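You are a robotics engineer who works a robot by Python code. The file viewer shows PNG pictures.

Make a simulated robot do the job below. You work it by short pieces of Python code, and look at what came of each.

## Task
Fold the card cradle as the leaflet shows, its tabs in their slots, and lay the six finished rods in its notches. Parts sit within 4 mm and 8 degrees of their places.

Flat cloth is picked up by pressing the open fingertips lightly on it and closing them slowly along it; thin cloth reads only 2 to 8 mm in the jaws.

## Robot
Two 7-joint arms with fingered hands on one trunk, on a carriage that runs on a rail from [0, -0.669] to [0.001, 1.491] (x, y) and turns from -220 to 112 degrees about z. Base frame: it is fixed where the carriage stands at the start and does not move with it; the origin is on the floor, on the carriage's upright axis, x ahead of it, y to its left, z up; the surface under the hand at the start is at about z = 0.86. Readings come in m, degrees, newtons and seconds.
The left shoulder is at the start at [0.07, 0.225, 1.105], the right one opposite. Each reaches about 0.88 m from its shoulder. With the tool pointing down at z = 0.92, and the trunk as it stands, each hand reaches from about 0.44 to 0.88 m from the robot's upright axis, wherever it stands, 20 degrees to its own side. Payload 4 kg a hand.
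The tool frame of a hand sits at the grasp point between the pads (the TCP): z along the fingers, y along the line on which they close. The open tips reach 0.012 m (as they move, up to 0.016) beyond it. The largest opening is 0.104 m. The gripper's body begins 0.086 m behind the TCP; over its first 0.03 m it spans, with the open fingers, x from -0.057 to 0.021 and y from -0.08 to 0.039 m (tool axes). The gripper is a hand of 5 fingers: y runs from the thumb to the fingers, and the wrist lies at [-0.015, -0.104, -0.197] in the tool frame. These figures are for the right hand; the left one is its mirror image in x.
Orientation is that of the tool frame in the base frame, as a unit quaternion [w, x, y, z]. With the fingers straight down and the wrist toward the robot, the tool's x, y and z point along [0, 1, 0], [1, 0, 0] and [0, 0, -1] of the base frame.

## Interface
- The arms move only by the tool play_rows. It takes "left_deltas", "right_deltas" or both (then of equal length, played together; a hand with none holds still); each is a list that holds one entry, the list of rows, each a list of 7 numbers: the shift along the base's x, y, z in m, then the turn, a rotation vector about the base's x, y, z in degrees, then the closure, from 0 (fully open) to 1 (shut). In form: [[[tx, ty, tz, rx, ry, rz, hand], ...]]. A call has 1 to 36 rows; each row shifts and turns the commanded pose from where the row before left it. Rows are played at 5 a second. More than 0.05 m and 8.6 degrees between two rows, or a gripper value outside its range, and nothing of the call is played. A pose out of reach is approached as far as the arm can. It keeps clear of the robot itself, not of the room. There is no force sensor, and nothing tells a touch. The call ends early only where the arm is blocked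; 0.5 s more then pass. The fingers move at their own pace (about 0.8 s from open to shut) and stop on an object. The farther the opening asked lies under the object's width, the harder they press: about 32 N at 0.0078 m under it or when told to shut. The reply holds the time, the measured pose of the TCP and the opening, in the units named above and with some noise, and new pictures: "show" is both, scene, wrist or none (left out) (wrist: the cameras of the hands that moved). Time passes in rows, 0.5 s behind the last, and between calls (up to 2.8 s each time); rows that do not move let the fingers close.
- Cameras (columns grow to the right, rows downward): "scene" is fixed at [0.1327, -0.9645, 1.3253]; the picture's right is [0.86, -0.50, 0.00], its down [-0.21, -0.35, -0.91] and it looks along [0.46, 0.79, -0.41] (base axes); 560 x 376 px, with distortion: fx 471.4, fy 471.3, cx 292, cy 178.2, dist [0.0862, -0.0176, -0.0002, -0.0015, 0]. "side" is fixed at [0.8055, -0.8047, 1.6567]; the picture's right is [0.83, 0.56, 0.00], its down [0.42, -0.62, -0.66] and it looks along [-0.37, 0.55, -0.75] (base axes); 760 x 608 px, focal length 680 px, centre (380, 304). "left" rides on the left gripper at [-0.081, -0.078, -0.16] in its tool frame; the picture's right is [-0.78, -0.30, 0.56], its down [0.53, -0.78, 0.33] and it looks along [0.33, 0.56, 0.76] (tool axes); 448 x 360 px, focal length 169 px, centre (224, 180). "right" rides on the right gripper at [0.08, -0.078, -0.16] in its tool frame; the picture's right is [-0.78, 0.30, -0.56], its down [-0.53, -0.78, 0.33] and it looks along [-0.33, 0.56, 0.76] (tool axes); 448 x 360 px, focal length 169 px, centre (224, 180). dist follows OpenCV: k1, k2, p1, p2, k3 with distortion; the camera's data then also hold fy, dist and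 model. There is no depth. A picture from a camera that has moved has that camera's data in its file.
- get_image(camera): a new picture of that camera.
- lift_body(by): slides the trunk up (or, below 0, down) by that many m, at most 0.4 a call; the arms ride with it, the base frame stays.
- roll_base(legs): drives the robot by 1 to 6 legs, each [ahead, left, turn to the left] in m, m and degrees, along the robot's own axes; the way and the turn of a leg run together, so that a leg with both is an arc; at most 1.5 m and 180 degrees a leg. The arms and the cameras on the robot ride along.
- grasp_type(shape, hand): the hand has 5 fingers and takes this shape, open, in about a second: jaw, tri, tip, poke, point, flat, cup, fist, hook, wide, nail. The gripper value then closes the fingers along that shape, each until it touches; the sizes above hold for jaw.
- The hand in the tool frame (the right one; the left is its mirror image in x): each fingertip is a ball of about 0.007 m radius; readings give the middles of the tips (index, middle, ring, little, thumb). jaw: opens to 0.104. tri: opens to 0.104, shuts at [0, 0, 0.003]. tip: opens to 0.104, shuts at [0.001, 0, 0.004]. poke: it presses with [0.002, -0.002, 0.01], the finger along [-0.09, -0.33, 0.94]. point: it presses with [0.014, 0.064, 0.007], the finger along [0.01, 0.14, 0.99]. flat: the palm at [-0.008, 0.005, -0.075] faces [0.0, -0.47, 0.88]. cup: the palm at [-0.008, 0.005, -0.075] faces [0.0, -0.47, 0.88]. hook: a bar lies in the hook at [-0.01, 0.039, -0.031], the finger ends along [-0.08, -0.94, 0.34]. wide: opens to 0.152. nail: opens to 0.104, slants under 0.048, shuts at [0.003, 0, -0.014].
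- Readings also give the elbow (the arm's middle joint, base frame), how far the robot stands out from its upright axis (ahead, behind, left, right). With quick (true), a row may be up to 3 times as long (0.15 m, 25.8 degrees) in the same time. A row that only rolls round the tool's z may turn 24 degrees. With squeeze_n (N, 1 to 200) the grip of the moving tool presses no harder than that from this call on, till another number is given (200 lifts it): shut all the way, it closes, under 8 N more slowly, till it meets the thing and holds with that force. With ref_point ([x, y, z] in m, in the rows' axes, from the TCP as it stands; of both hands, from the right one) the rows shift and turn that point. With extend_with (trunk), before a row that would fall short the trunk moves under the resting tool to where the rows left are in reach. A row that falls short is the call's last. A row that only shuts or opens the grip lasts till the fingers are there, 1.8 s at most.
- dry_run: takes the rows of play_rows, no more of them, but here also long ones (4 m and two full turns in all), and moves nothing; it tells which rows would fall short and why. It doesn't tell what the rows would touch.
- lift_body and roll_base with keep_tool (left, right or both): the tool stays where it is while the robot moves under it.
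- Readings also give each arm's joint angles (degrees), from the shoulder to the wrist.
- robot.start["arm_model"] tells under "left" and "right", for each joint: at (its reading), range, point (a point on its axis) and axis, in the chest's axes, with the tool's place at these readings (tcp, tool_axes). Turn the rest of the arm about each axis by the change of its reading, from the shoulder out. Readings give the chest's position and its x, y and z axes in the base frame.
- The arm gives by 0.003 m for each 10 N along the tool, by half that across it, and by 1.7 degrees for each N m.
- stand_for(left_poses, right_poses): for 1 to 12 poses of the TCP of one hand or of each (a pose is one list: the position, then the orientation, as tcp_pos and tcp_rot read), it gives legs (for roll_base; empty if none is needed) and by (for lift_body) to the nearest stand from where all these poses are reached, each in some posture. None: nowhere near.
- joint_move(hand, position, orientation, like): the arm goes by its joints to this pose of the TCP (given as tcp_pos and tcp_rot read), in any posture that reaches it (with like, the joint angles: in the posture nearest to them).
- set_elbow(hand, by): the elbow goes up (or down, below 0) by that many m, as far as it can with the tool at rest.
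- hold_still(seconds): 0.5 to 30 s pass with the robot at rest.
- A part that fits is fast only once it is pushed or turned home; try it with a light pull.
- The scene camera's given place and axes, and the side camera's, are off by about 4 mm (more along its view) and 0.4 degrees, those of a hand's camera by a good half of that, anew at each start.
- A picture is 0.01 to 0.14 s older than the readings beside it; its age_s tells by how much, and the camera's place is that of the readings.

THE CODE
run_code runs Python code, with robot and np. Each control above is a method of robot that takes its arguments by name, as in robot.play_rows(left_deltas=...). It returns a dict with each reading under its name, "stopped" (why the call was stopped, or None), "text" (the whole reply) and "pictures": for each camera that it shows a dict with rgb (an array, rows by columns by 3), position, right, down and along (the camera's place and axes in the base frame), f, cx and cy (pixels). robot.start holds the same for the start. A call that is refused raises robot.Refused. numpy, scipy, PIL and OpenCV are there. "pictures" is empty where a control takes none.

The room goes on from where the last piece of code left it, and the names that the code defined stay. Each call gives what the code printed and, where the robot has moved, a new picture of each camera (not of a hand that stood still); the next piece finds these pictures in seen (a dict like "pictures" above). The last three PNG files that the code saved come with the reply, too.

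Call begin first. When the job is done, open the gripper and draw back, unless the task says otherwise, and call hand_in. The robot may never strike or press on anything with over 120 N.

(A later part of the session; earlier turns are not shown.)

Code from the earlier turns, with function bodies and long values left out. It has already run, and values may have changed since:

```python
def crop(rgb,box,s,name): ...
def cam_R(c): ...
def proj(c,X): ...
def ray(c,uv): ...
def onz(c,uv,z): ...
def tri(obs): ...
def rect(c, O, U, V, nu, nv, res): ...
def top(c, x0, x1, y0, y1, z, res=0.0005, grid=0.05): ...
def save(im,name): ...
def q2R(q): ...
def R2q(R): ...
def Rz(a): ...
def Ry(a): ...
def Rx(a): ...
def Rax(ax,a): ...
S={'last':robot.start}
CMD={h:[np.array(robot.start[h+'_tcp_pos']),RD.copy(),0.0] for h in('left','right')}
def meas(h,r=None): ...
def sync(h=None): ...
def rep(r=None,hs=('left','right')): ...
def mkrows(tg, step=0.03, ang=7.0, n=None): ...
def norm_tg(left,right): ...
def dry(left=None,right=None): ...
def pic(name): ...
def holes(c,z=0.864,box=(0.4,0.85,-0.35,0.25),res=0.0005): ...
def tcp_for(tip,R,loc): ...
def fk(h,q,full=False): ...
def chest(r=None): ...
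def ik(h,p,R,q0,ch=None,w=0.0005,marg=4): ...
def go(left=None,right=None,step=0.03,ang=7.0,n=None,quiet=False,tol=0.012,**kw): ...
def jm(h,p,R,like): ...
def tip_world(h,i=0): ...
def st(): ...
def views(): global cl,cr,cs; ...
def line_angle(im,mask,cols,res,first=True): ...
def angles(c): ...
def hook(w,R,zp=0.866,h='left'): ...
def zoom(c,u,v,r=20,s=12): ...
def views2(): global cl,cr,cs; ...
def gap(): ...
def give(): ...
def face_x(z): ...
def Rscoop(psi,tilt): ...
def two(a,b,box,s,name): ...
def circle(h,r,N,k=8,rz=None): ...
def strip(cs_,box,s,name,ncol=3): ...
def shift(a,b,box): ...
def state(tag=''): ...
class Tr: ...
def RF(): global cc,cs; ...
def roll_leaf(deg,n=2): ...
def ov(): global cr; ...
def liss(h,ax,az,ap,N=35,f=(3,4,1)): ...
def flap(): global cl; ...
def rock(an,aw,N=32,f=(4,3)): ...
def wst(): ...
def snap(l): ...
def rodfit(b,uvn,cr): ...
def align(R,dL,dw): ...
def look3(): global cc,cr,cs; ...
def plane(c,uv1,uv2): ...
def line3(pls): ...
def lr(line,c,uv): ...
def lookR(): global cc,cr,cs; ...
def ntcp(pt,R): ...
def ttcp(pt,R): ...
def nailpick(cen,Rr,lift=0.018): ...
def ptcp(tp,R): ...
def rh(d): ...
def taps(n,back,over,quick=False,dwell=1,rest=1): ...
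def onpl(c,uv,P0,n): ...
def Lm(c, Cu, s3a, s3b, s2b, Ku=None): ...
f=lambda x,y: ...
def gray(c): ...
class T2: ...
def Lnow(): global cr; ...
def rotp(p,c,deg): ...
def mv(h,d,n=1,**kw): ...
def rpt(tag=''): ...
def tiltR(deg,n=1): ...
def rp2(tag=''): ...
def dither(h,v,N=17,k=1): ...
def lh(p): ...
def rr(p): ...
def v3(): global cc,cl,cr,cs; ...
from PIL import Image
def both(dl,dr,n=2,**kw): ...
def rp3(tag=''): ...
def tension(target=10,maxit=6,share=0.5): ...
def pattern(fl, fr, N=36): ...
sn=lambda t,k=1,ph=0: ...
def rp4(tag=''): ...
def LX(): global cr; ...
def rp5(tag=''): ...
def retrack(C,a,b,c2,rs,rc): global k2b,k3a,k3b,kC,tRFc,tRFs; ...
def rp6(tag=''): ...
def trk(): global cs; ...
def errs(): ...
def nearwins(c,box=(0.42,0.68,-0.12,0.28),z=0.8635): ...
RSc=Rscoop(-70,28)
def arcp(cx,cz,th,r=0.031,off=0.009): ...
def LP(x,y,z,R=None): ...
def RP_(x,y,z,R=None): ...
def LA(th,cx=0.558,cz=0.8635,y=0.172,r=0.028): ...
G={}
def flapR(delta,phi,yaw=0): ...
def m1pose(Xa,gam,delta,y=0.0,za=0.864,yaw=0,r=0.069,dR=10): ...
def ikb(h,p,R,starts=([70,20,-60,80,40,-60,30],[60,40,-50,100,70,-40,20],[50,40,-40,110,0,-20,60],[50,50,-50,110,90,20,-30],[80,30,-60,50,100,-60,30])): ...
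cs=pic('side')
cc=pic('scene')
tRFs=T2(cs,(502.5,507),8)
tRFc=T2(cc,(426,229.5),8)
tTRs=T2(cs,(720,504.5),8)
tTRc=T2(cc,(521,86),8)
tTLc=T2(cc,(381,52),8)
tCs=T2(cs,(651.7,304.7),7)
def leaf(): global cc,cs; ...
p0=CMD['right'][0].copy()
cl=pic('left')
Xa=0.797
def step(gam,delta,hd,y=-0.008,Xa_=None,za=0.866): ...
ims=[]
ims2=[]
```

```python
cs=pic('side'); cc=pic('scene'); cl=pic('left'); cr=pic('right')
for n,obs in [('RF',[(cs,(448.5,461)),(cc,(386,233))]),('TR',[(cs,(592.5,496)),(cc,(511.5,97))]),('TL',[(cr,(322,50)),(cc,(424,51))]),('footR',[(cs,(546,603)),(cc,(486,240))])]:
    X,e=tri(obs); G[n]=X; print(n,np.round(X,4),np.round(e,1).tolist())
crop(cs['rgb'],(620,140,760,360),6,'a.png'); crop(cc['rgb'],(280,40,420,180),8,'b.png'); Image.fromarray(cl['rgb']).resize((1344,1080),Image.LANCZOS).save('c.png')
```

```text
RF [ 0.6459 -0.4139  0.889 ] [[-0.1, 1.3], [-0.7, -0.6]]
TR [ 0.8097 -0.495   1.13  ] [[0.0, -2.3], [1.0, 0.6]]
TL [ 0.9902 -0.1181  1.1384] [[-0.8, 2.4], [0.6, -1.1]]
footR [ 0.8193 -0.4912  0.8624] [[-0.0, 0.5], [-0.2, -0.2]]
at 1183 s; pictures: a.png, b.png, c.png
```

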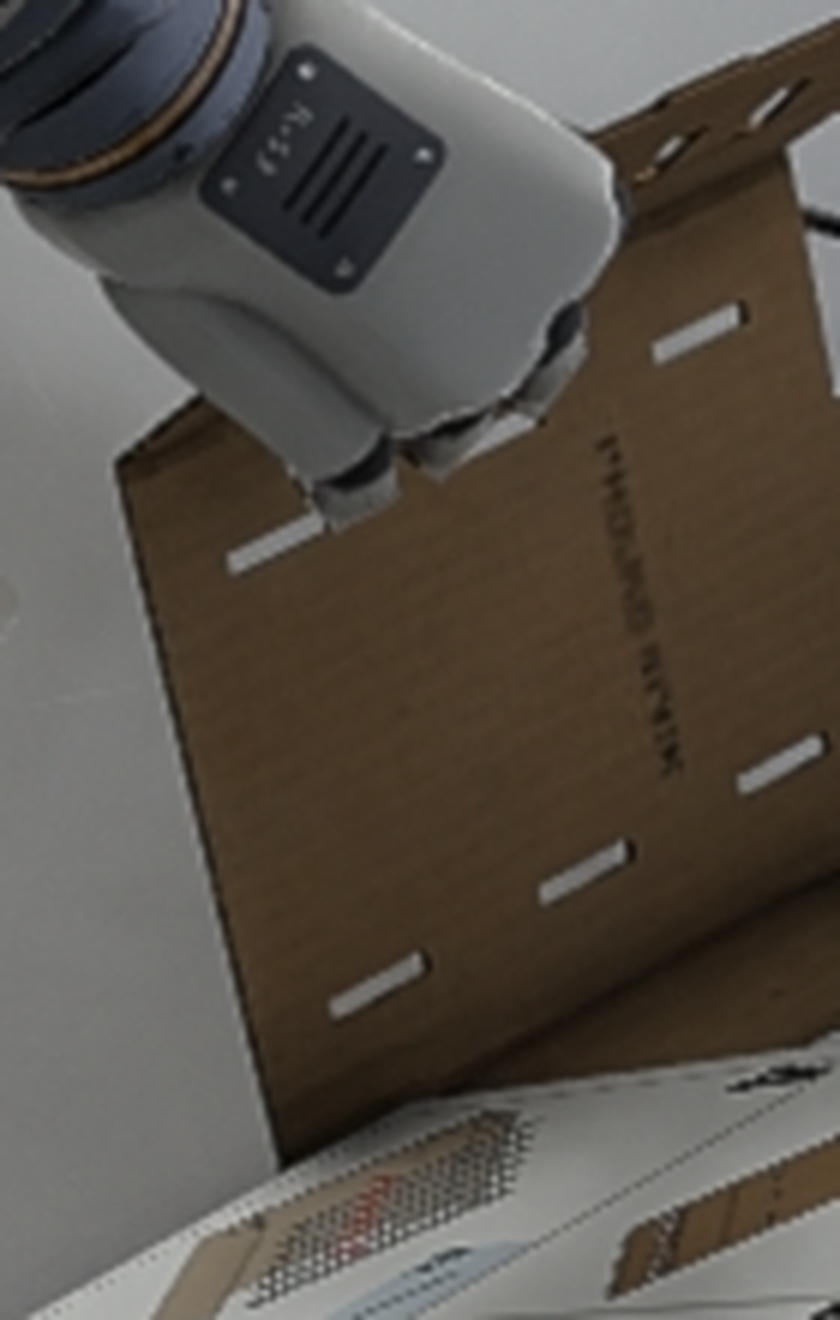

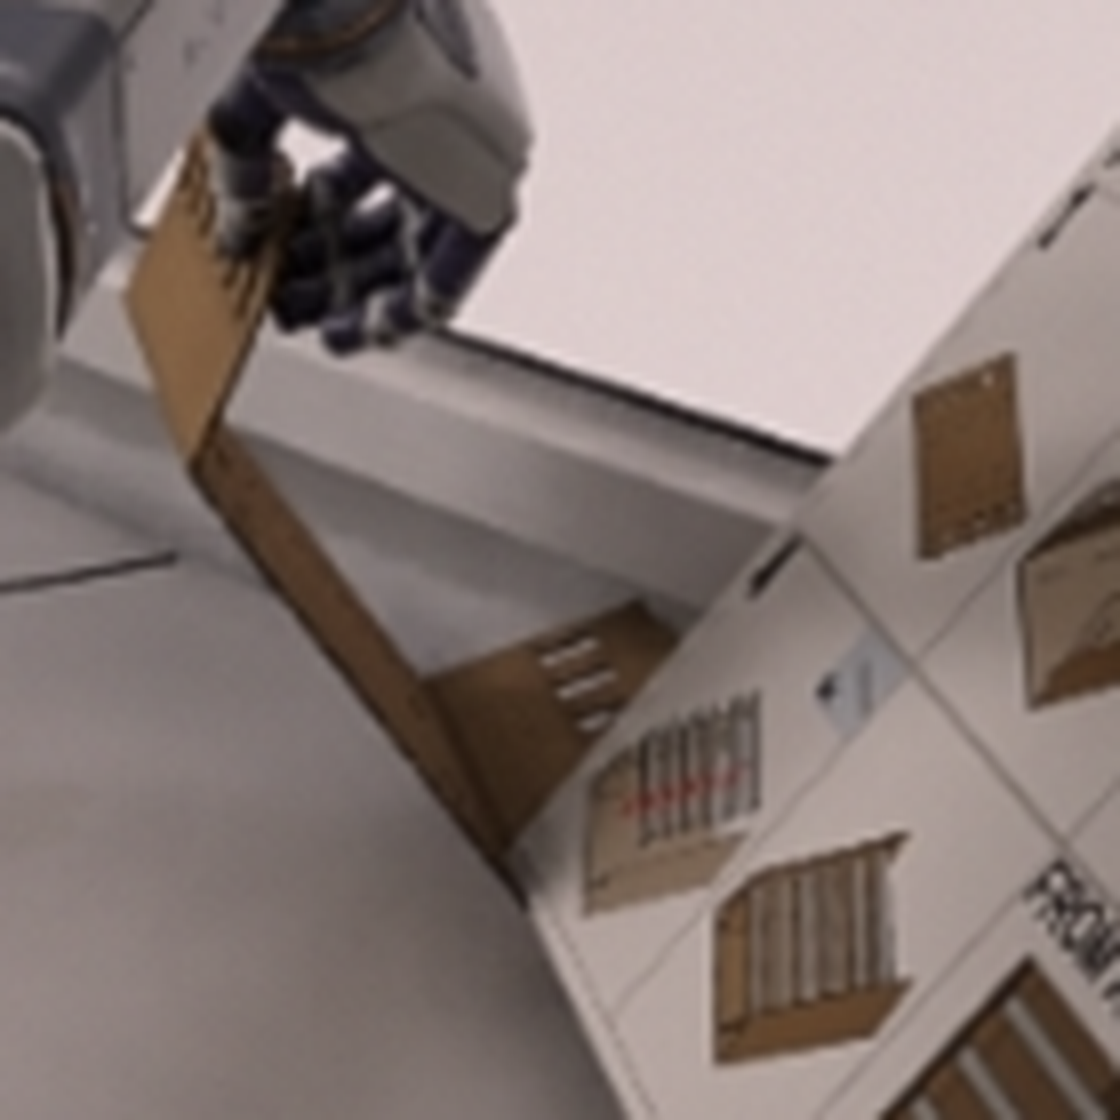

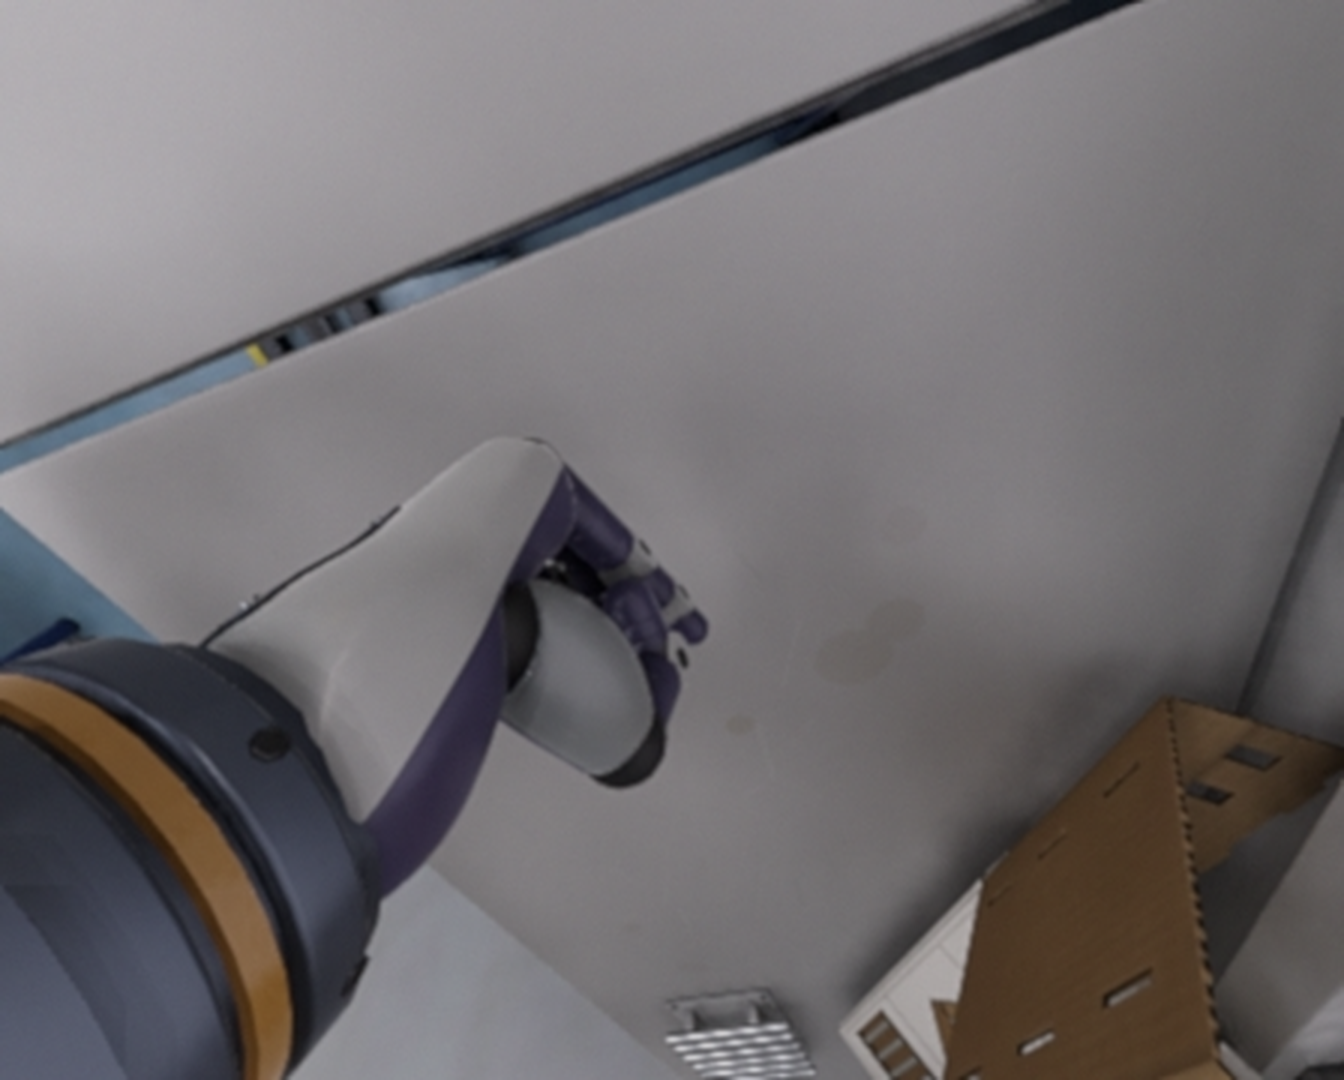

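```python
ims=[];ims2=[]
def hp(p,hd=98,yaw=0,tag=''):
    go(right=(np.array(p),flapR(hd,45,yaw)[0],1.0),step=0.006,ang=2,quiet=True,tol=0.02); print(tag,np.round(p,3),errs()[1],S['last']['right_gripper_width']); ims.append(pic('side')); ims2.append(pic('scene'))
hp([0.73,-0.04,1.092],yaw=-4)
hp([0.715,-0.075,1.083],yaw=-2)
hp([0.70,-0.11,1.075],yaw=0)
strip(ims,(420,140,760,608),1.4,'a.png',3); strip(ims2,(260,30,560,260),1.7,'b.png',3)
```

```text
[ 0.73  -0.04   1.092] [ 1.8 -1.4 -1.2] 0.0037
 [ 0.715 -0.075  1.083] [ 0.9 -2.4 -1. ] 0.0036
 [ 0.7   -0.11   1.075] [ 2.  -1.9 -1.1] 0.0032
at 1191 s; pictures: scene, right, side, a.png, b.png
```

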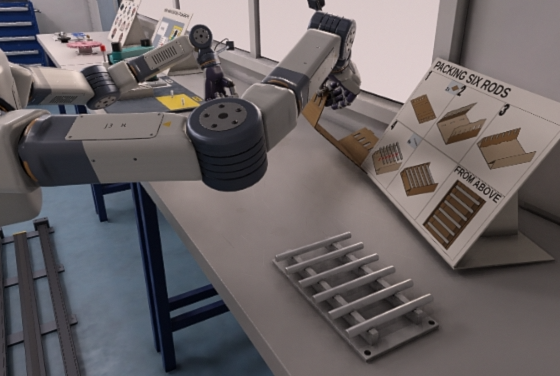

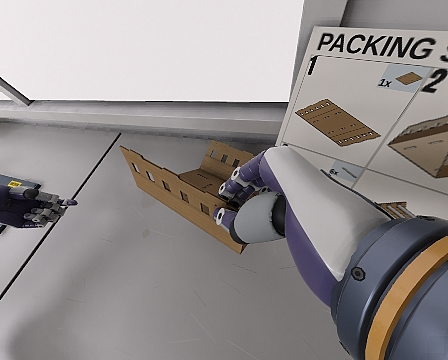

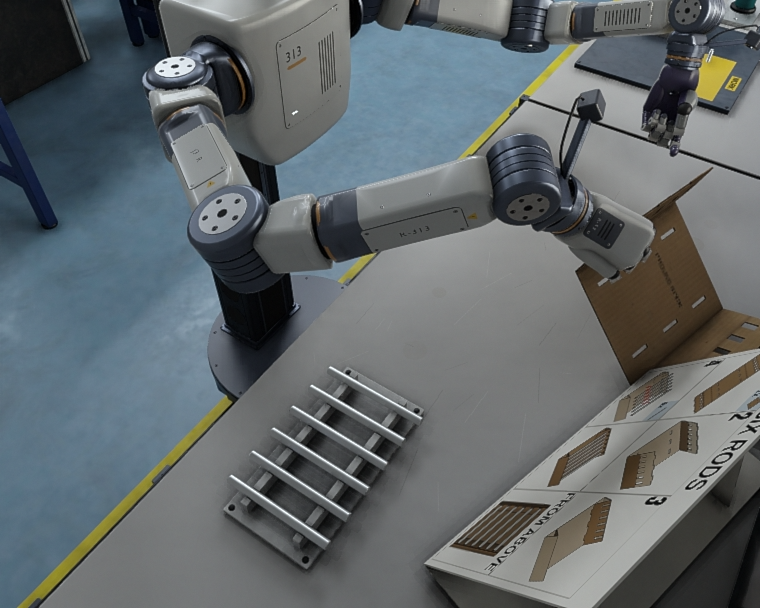

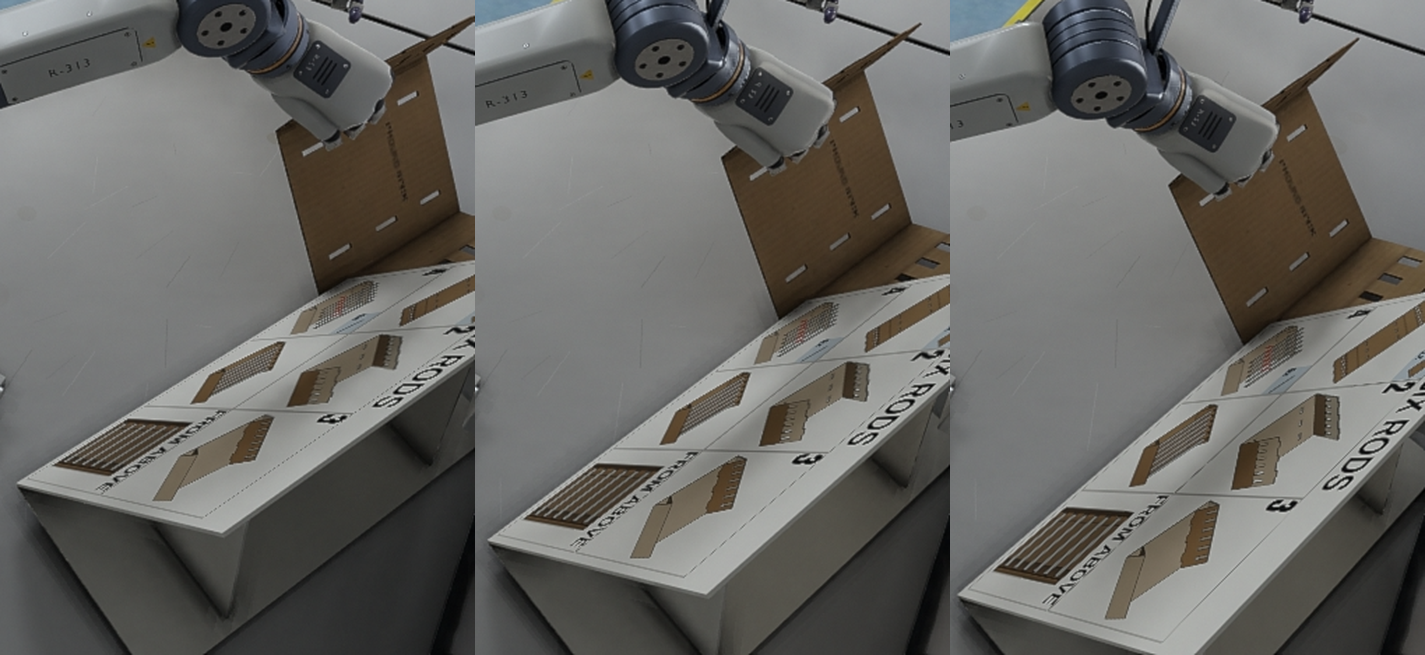

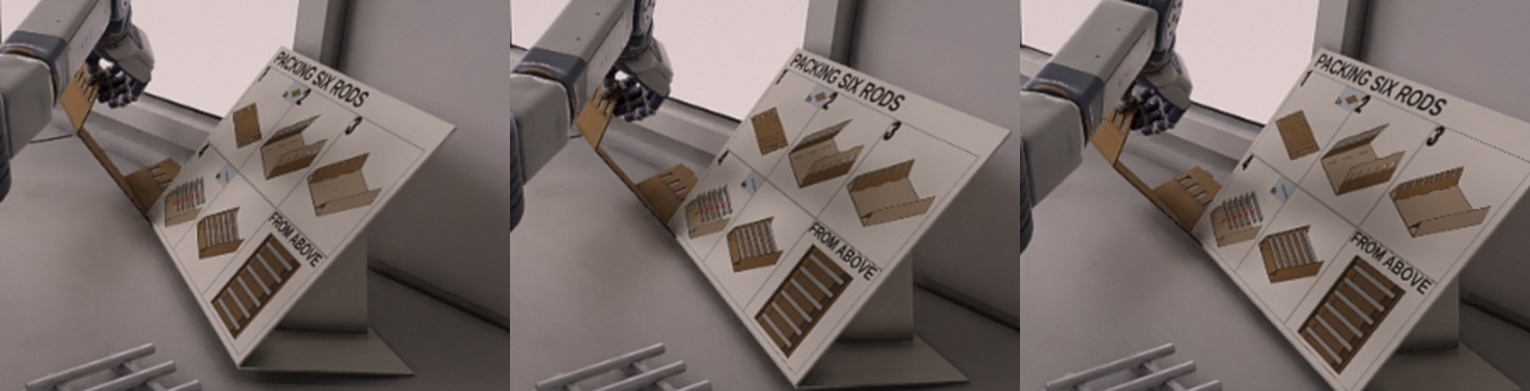

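```python
cs=pic('side'); cc=pic('scene'); cr=pic('right')
for n,obs in [('FL',[(cs,(712.5,168)),(cr,(119.5,146))]),('NL',[(cs,(676,205)),(cr,(136,186))]),('NR',[(cs,(574.5,272.5)),(cr,(240.5,254))]),('EL',[(cs,(722,309)),(cr,(201,166))]),('RF',[(cs,(425,565.5)),(cc,(455,268))])]:
    X,e=tri(obs); G[n]=X; print(n,np.round(X,4),np.round(e,1).tolist())
vv=G['NL']-G['NR']; yaw=-np.degrees(np.arctan2(vv[0],vv[1])); print(yaw,np.linalg.norm(vv))
d=G['NL']-G['EL']; print('base angle',np.degrees(np.arcsin(d[2]/np.linalg.norm(d))),np.linalg.norm(d))
d=G['FL']-G['NL']; print('flap',np.round(d,3),np.degrees(np.arctan2(d[2],-(Rz(yaw)@np.array([1,0,0]))@d)))
def flapRL(delta,phi,yaw=0): return flapR(delta,-phi,yaw)
RL0,a0,n0,v0=flapRL(100,45,yaw)
PL=G['FL']+0.017*a0-0.033*v0+0.001*n0; print(PL, ikb('left',PL,RL0))
crop(cr['rgb'],(100,120,280,280),6,'c.png')
```

```text
FL [0.7629 0.0648 1.0907] [[0.4, -0.8], [0.7, 0.5]]
NL [0.7374 0.0918 0.9962] [[1.6, -1.4], [1.1, 1.1]]
NR [ 0.6688 -0.1345  1.0032] [[0.2, 0.0], [0.0, 0.2]]
EL [0.8597 0.027  0.9002] [[2.4, -1.4], [0.7, 1.2]]
RF [ 0.687  -0.5363  0.8745] [[-0.2, 1.3], [-0.8, -0.6]]
-16.884567951976564 0.23656593770366968
base angle 34.764300577549925 0.16844285761752195
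flap [ 0.025 -0.027  0.094] 108.84063015553225
[0.7514567  0.03377395 1.07378559] (array([ 93. ,   2.6, -31.4,  17.9,  73.5, -80.4,  12.8]), np.float64(0.0), np.float64(0.0), array([0.41 , 0.228, 1.135]))
at 1193 s; pictures: c.png
```

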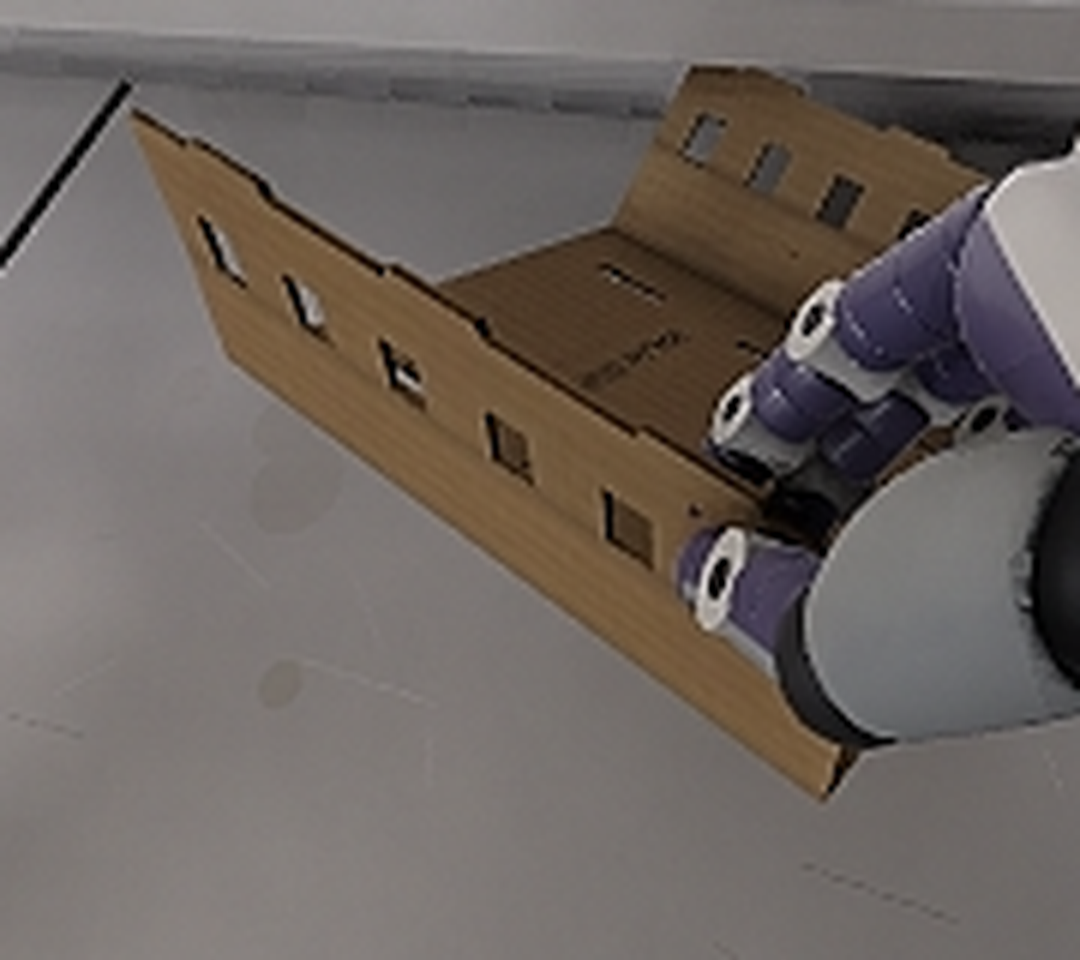

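```python
RL0=flapRL(85,30,-8)[0]
print(ikb('left',PL,RL0))
go(left=([0.55,0.35,1.08],RSc,0),step=0.03,quiet=True)
q=ikb('left',[0.58,0.28,1.16],RL0); print(q)
jm('left',[0.58,0.28,1.16],RL0,q[0])
S['last']=robot.grasp_type(shape='tip',hand='left')
go(left=(None,None,0.55),n=3,quiet=True)
preL=PL-0.06*RL0[:,2]
r=dry(left=[(preL,RL0,0.55),(PL,RL0,0.55)]); assert 'every row is in reach' in r['text']
go(left=(preL,RL0,0.55),step=0.02)
cl=pic('left'); cr=pic('right'); crop(cl['rgb'],(150,100,400,320),4,'a.png'); crop(cr['rgb'],(20,60,280,280),4,'c.png')
```

```text
(array([ 82.3,  14. , -43.8,  58.3,  62.5, -71.3,  33.3]), np.float64(0.0), np.float64(0.0), array([0.403, 0.292, 1.07 ]))
(array([ 78.5,  52.7, -30.2,  89.7,  87.4, -90.1,  33.1]), np.float64(0.0), np.float64(0.0), array([0.285, 0.488, 1.071]))
left p [0.5795 0.2806 1.1597] err mm [-0.5  0.6 -0.3] rot err [0.1 0.2 0. ] w 0.0 q [82.5, 55.6, -37.6, 89.2, 91.1, -86.2, 33.0] elb [0.2727, 0.4961, 1.0873]
t 1197.0 stopped None chest [0.0005, -0.0002, 1.0962]
every row is in reach
left fingertips at the last pose, as now bent (base frame): [[0.781, 0.027, 1.073], [0.749, 0.066, 1.11], [0.748, 0.084, 1.108], [0.749, 0.097, 1.109], [0.721, 0.036, 1.069]]
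left p [0.7498 0.0645 1.1245] err mm [-1.3  0.4 -1. ] rot err [-0.1  0.3  0. ] w 0.0458 q [89.7, 17.6, -49.3, 54.8, 71.4, -72.2, 31.6] elb [0.3978, 0.3106, 1.1182]
t 1204.2 stopped None chest [0.0, -0.0004, 1.1067]
at 1204 s; pictures: scene, left, side, a.png, c.png
```

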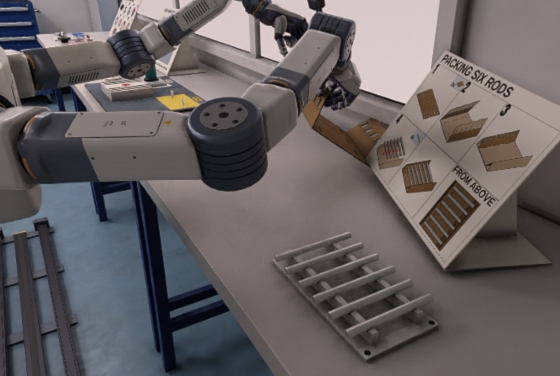

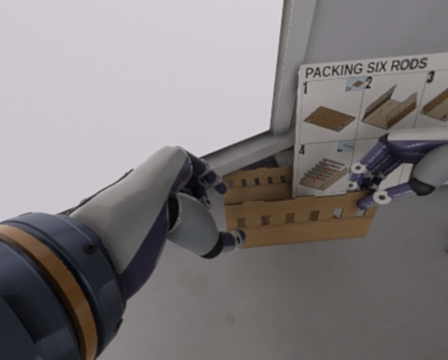

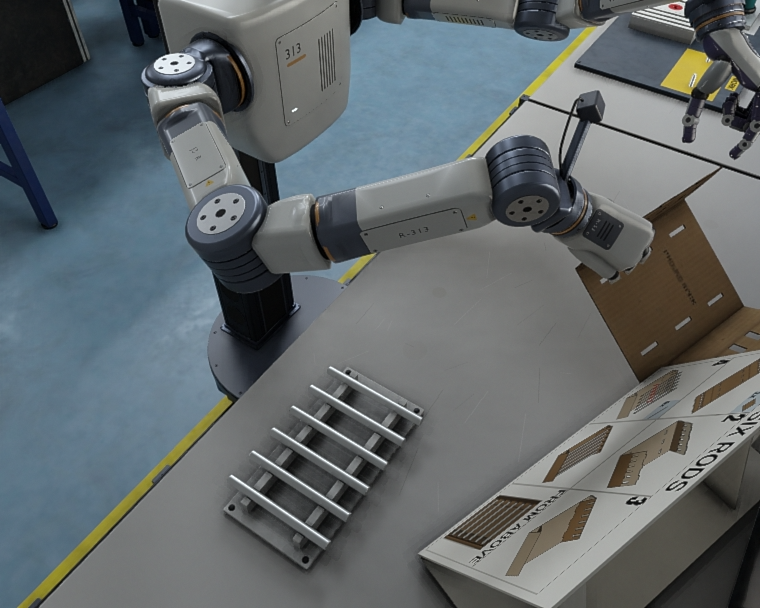

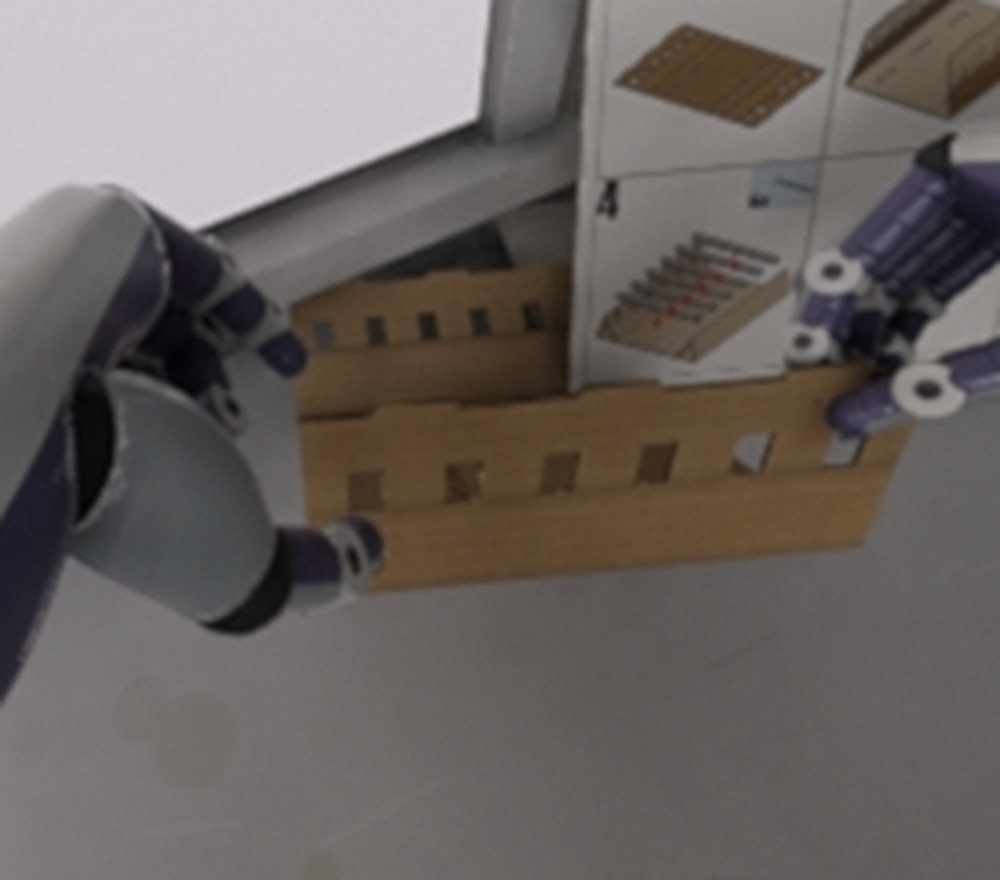

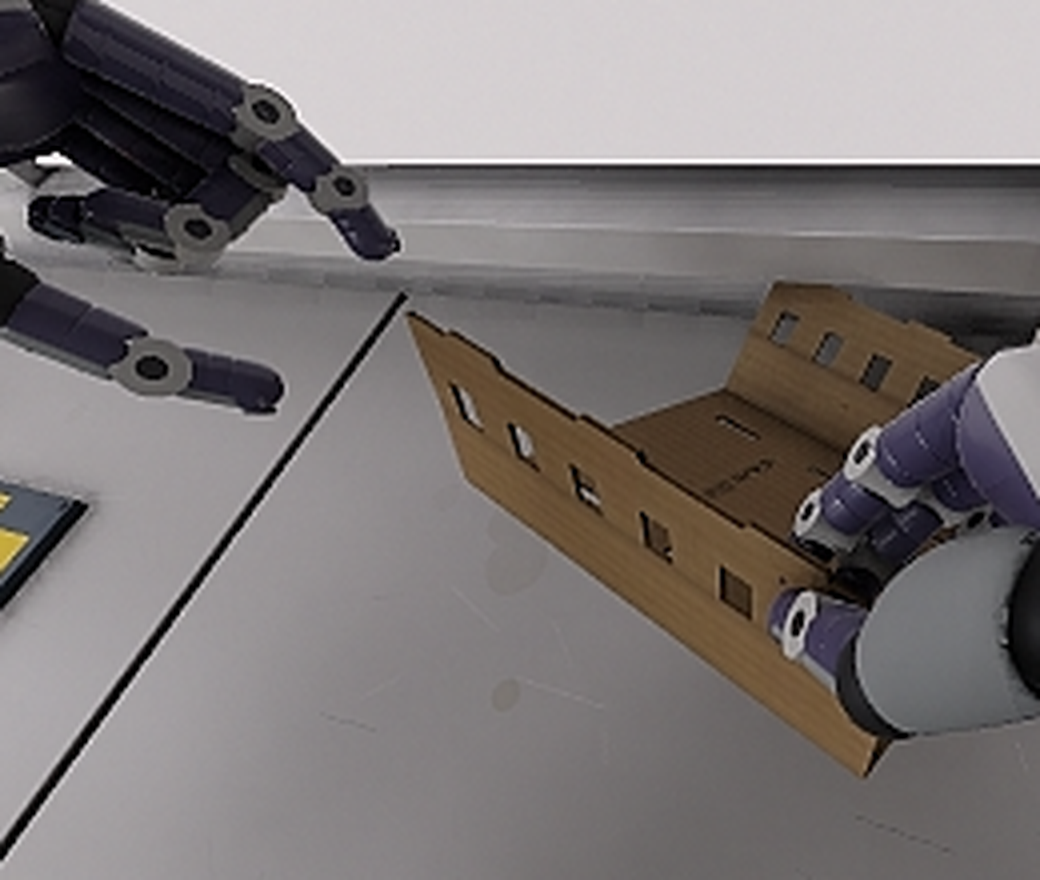

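```python
cs=pic('side')
X,e=tri([(cr,(121.5,138)),(cl,(225.5,206)),(cs,(721,168))]); print(X,e); G['FL']=X
yaw=-20; _,a0,n0,v0=flapRL(105,45,yaw)
PL=X+0.014*a0-0.022*v0+0.001*n0; print(PL)
go(left=[(PL-0.04*RL0[:,2],RL0,0.55),(PL-0.003*RL0[:,2],RL0,0.55)],step=0.01,quiet=True)
go(left=(None,None,0.9),n=4,quiet=True); go(left=(None,None,1.0),n=2)
cl=pic('left'); cr=pic('right'); crop(cl['rgb'],(150,100,400,320),4,'a.png'); crop(cr['rgb'],(20,60,280,280),4,'c.png')
```

```text
[0.77204315 0.05928683 1.09803706] [array([0.9, 0.5]), array([-0.5, -0.4]), array([-0.3, -0.8])]
[0.76202144 0.03952252 1.08425528]
left p [0.7612 0.0425 1.0848] err mm [-0.8  1.5 -2. ] rot err [0.1 0.2 0.1] w 0.0069 q [85.7, 15.8, -51.1, 54.6, 69.4, -67.4, 32.3] elb [0.4026, 0.2997, 1.1017]
t 1209.1 stopped None chest [-0.0005, -0.0001, 1.112]
at 1209 s; pictures: scene, left, side, a.png, c.png
```

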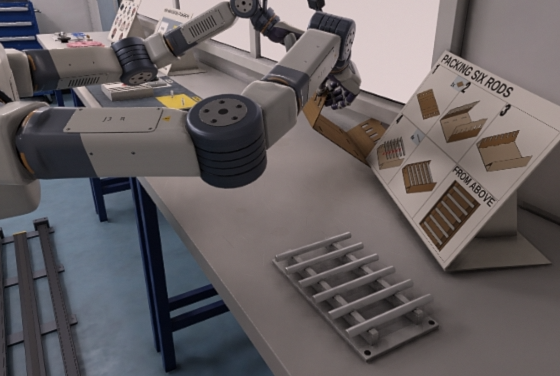

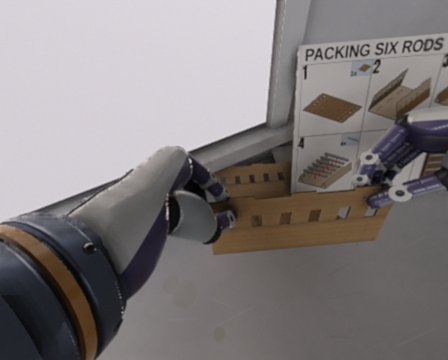

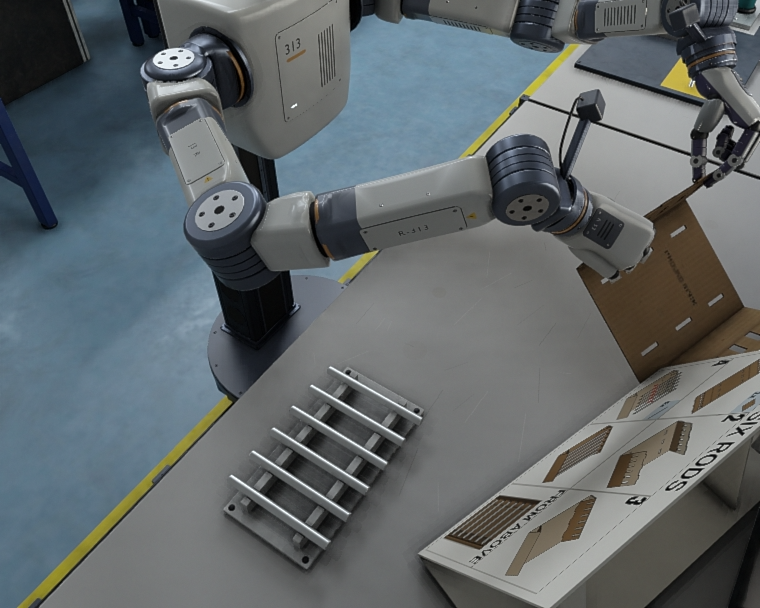

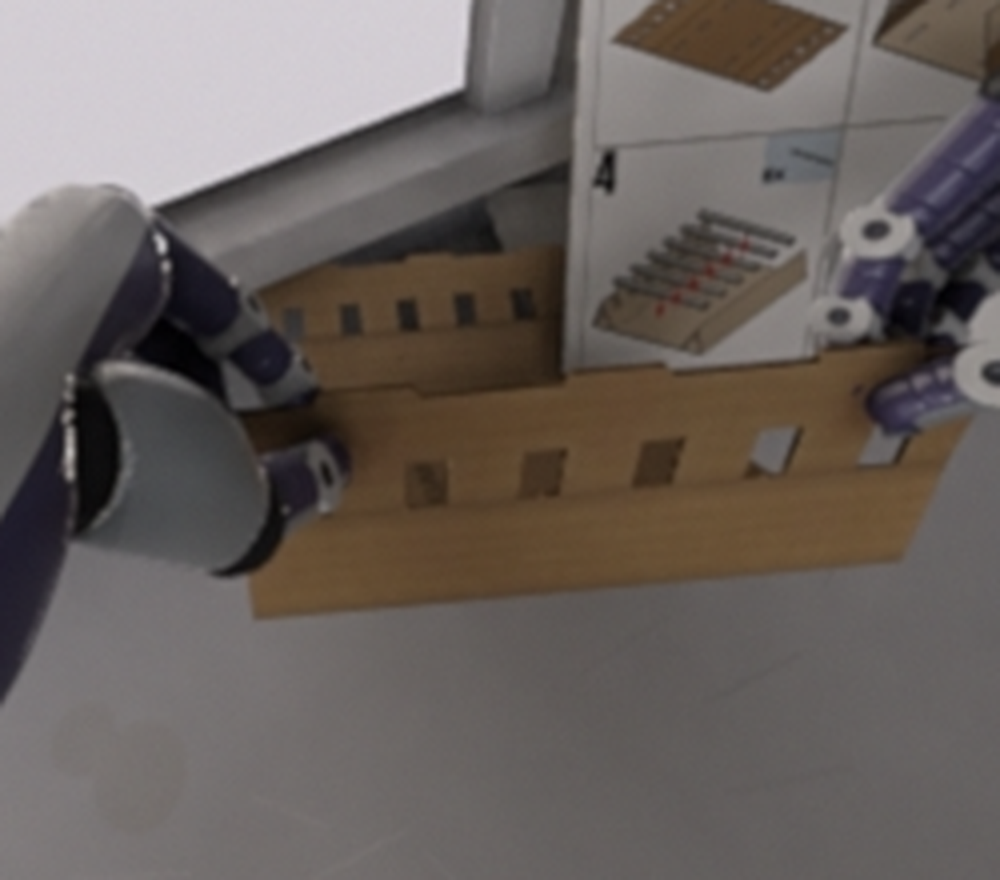

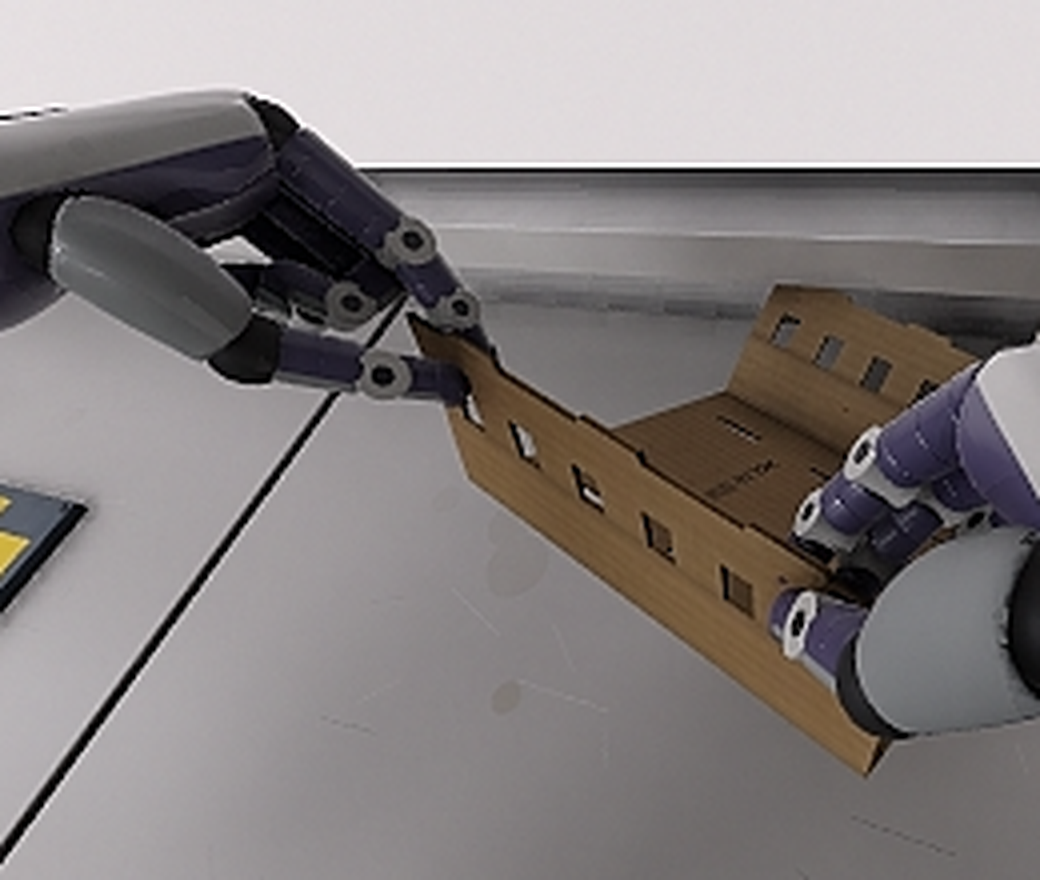

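```python
pr0=CMD['right'][0].copy(); pl0=CMD['left'][0].copy(); dv=pl0-pr0; D=np.hypot(dv[0],dv[1]); yaw0=-np.degrees(np.arctan2(dv[0],dv[1])); print(D,yaw0,dv)
TW={'yaw':yaw0,'dz':dv[2],'p':pr0.copy(),'hd':98}
def tw(p=None,yaw=None,dz=None,hd=None,step=0.006,tol=0.02,dl=85):
    p=TW['p'] if p is None else np.array(p,float); yaw=TW['yaw'] if yaw is None else yaw; dz=TW['dz'] if dz is None else dz; hd=TW['hd'] if hd is None else hd
    n=int(max(1,np.ceil(np.linalg.norm(p-TW['p'])/step),np.ceil(abs(yaw-TW['yaw'])/1.5),np.ceil(abs(hd-TW['hd'])/3)))
    wl=[];wr=[]
    for s in np.linspace(0,1,n+1)[1:]:
        ps=TW['p']+(p-TW['p'])*s; ys=TW['yaw']+(yaw-TW['yaw'])*s; zs=TW['dz']+(dz-TW['dz'])*s; hs=TW['hd']+(hd-TW['hd'])*s
        wr.append((ps,flapR(hs,45,max(ys,0))[0],1.0)); wl.append((ps+Rz(ys)@np.array([0,D,zs]),flapRL(hs-13,30,-8+max(ys,0))[0],1.0))
    go(left=wl,right=wr,step=0.05,ang=8,quiet=True,tol=tol)
    TW.update(p=p,yaw=yaw,dz=dz,hd=hd); print(np.round(p,3),yaw,errs(),S['last']['left_gripper_width'],S['last']['right_gripper_width'])
ims=[];ims2=[]
def snap2(): ims.append(pic('side')); ims2.append(pic('scene'))
tw([0.685,-0.09,1.068],yaw=-12,dz=0.008); snap2()
tw([0.68,-0.06,1.064],yaw=0,dz=0.004); snap2()
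strip(ims,(420,140,760,608),1.6,'a.png',2); strip(ims2,(260,30,560,260),2.4,'b.png',2)
```

```text
0.1632717098297418 -22.31953816640513 [0.06200596 0.15103944 0.01184347]
[ 0.685 -0.09   1.068] -12 [array([ 1. , -3.6,  0.7]), array([-2.6, -2.2, -1.8])] 0.0039 0.0031
[ 0.68  -0.06   1.064] 0 [array([-0.7,  4.3,  1.7]), array([-0.7,  3.8,  0. ])] 0.0116 0.0031
at 1213 s; pictures: scene, right, left, side, a.png, b.png
```

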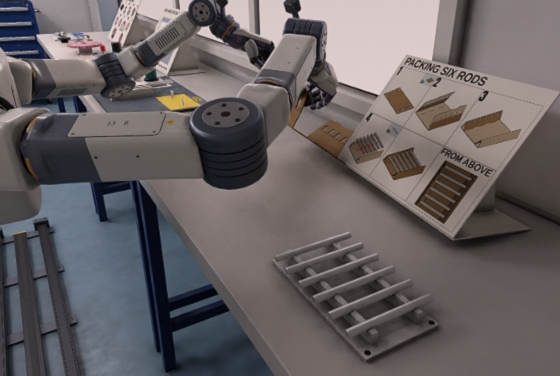

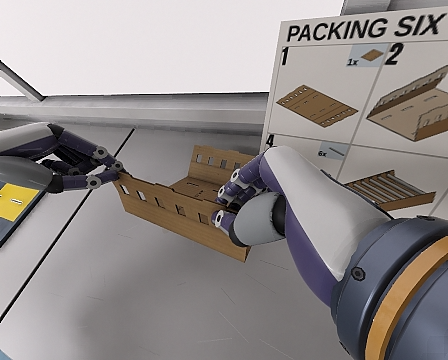

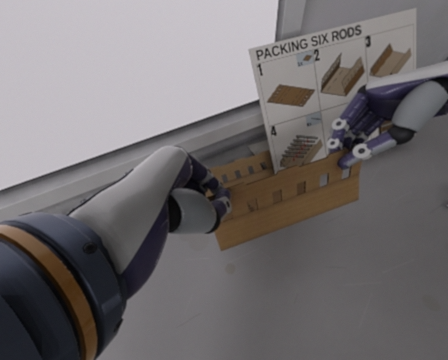

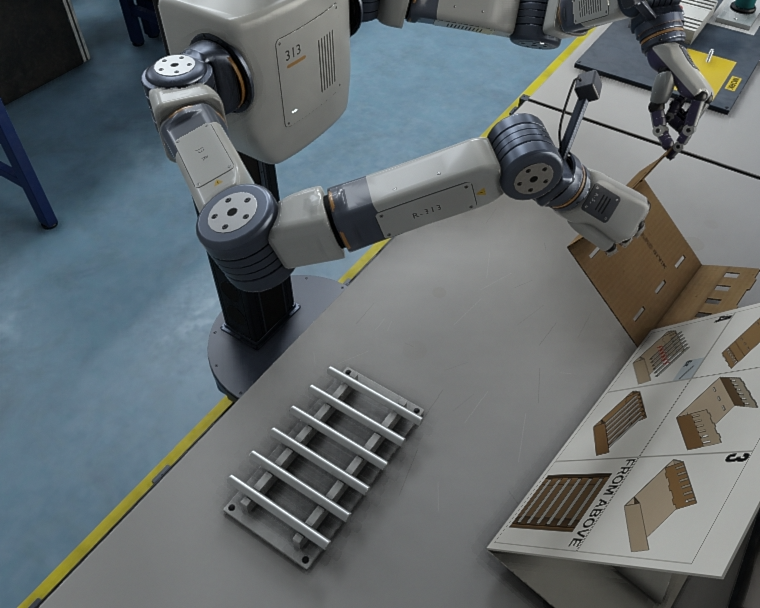

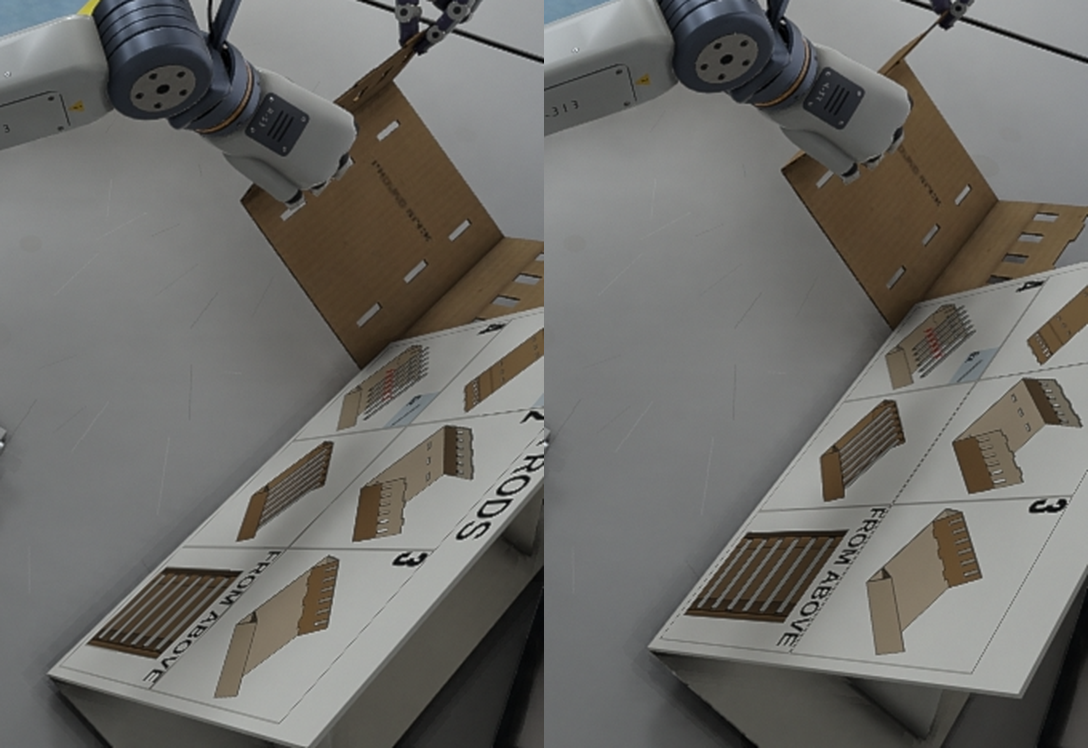

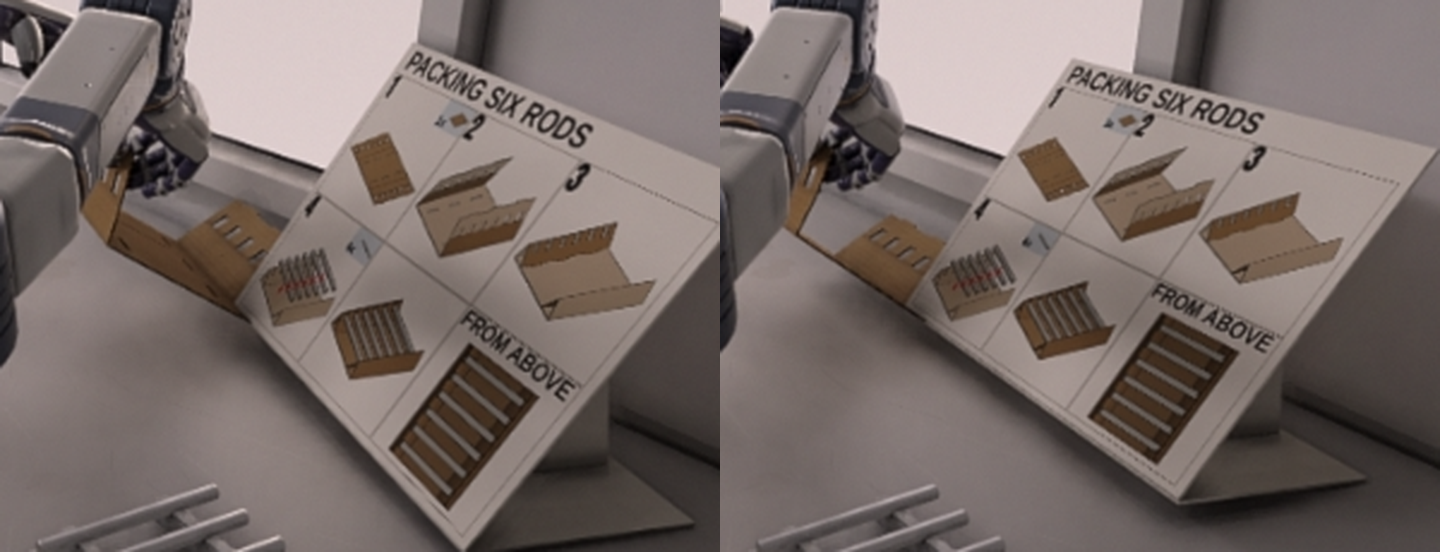

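```python
cs=pic('side'); cc=pic('scene'); cr=pic('right'); cl=pic('left')
for n,obs in [('RF',[(cs,(486.5,547)),(cc,(452,237))]),('NR',[(cs,(567.5,247)),(cr,(245.5,261))]),('EL',[(cs,(703,265)),(cr,(188,175.5))]),('TL',[(cr,(280,21.5)),(cc,(406,54)),(cl,(249,48.5))]),('TR',[(cs,(723,575)),(cl,(417,9.5))]),('C',[(cs,(652,330)),(cl,(275,172.5))])]:
    X,e=tri(obs); G[n]=X; print(n,np.round(X,4),np.round(e,1).tolist())
print(S['last']['left_fingertips'])
crop(cr['rgb'],(60,120,200,240),8,'c.png'); crop(cl['rgb'],(180,130,320,260),8,'a.png'); crop(cs['rgb'],(600,230,760,370),7,'b.png')
```

```text
RF [ 0.7363 -0.4833  0.8894] [[-0.0, 0.5], [-0.3, -0.2]]
NR [ 0.6413 -0.0901  1.0001] [[0.9, 0.1], [0.1, 1.1]]
EL [0.8082 0.1109 0.8914] [[1.0, -0.5], [0.3, 0.5]]
TL [ 0.9627 -0.0855  1.1302] [[1.3, 2.4], [-0.0, -1.4], [-0.8, 0.4]]
TR [ 0.915  -0.5033  1.128 ] [[-5.6, -0.2], [-1.5, -0.9]]
C [ 0.7943 -0.0727  0.9061] [[7.7, -0.6], [3.3, 2.7]]
[[0.0005, 0.0215, 0.0048], [0.0077, -0.0024, -0.058], [0.0253, -0.0055, -0.0652], [0.037, -0.005, -0.071], [-0.0057, 0.0139, -0.0084]]
at 1213 s; pictures: c.png, a.png, b.png
```

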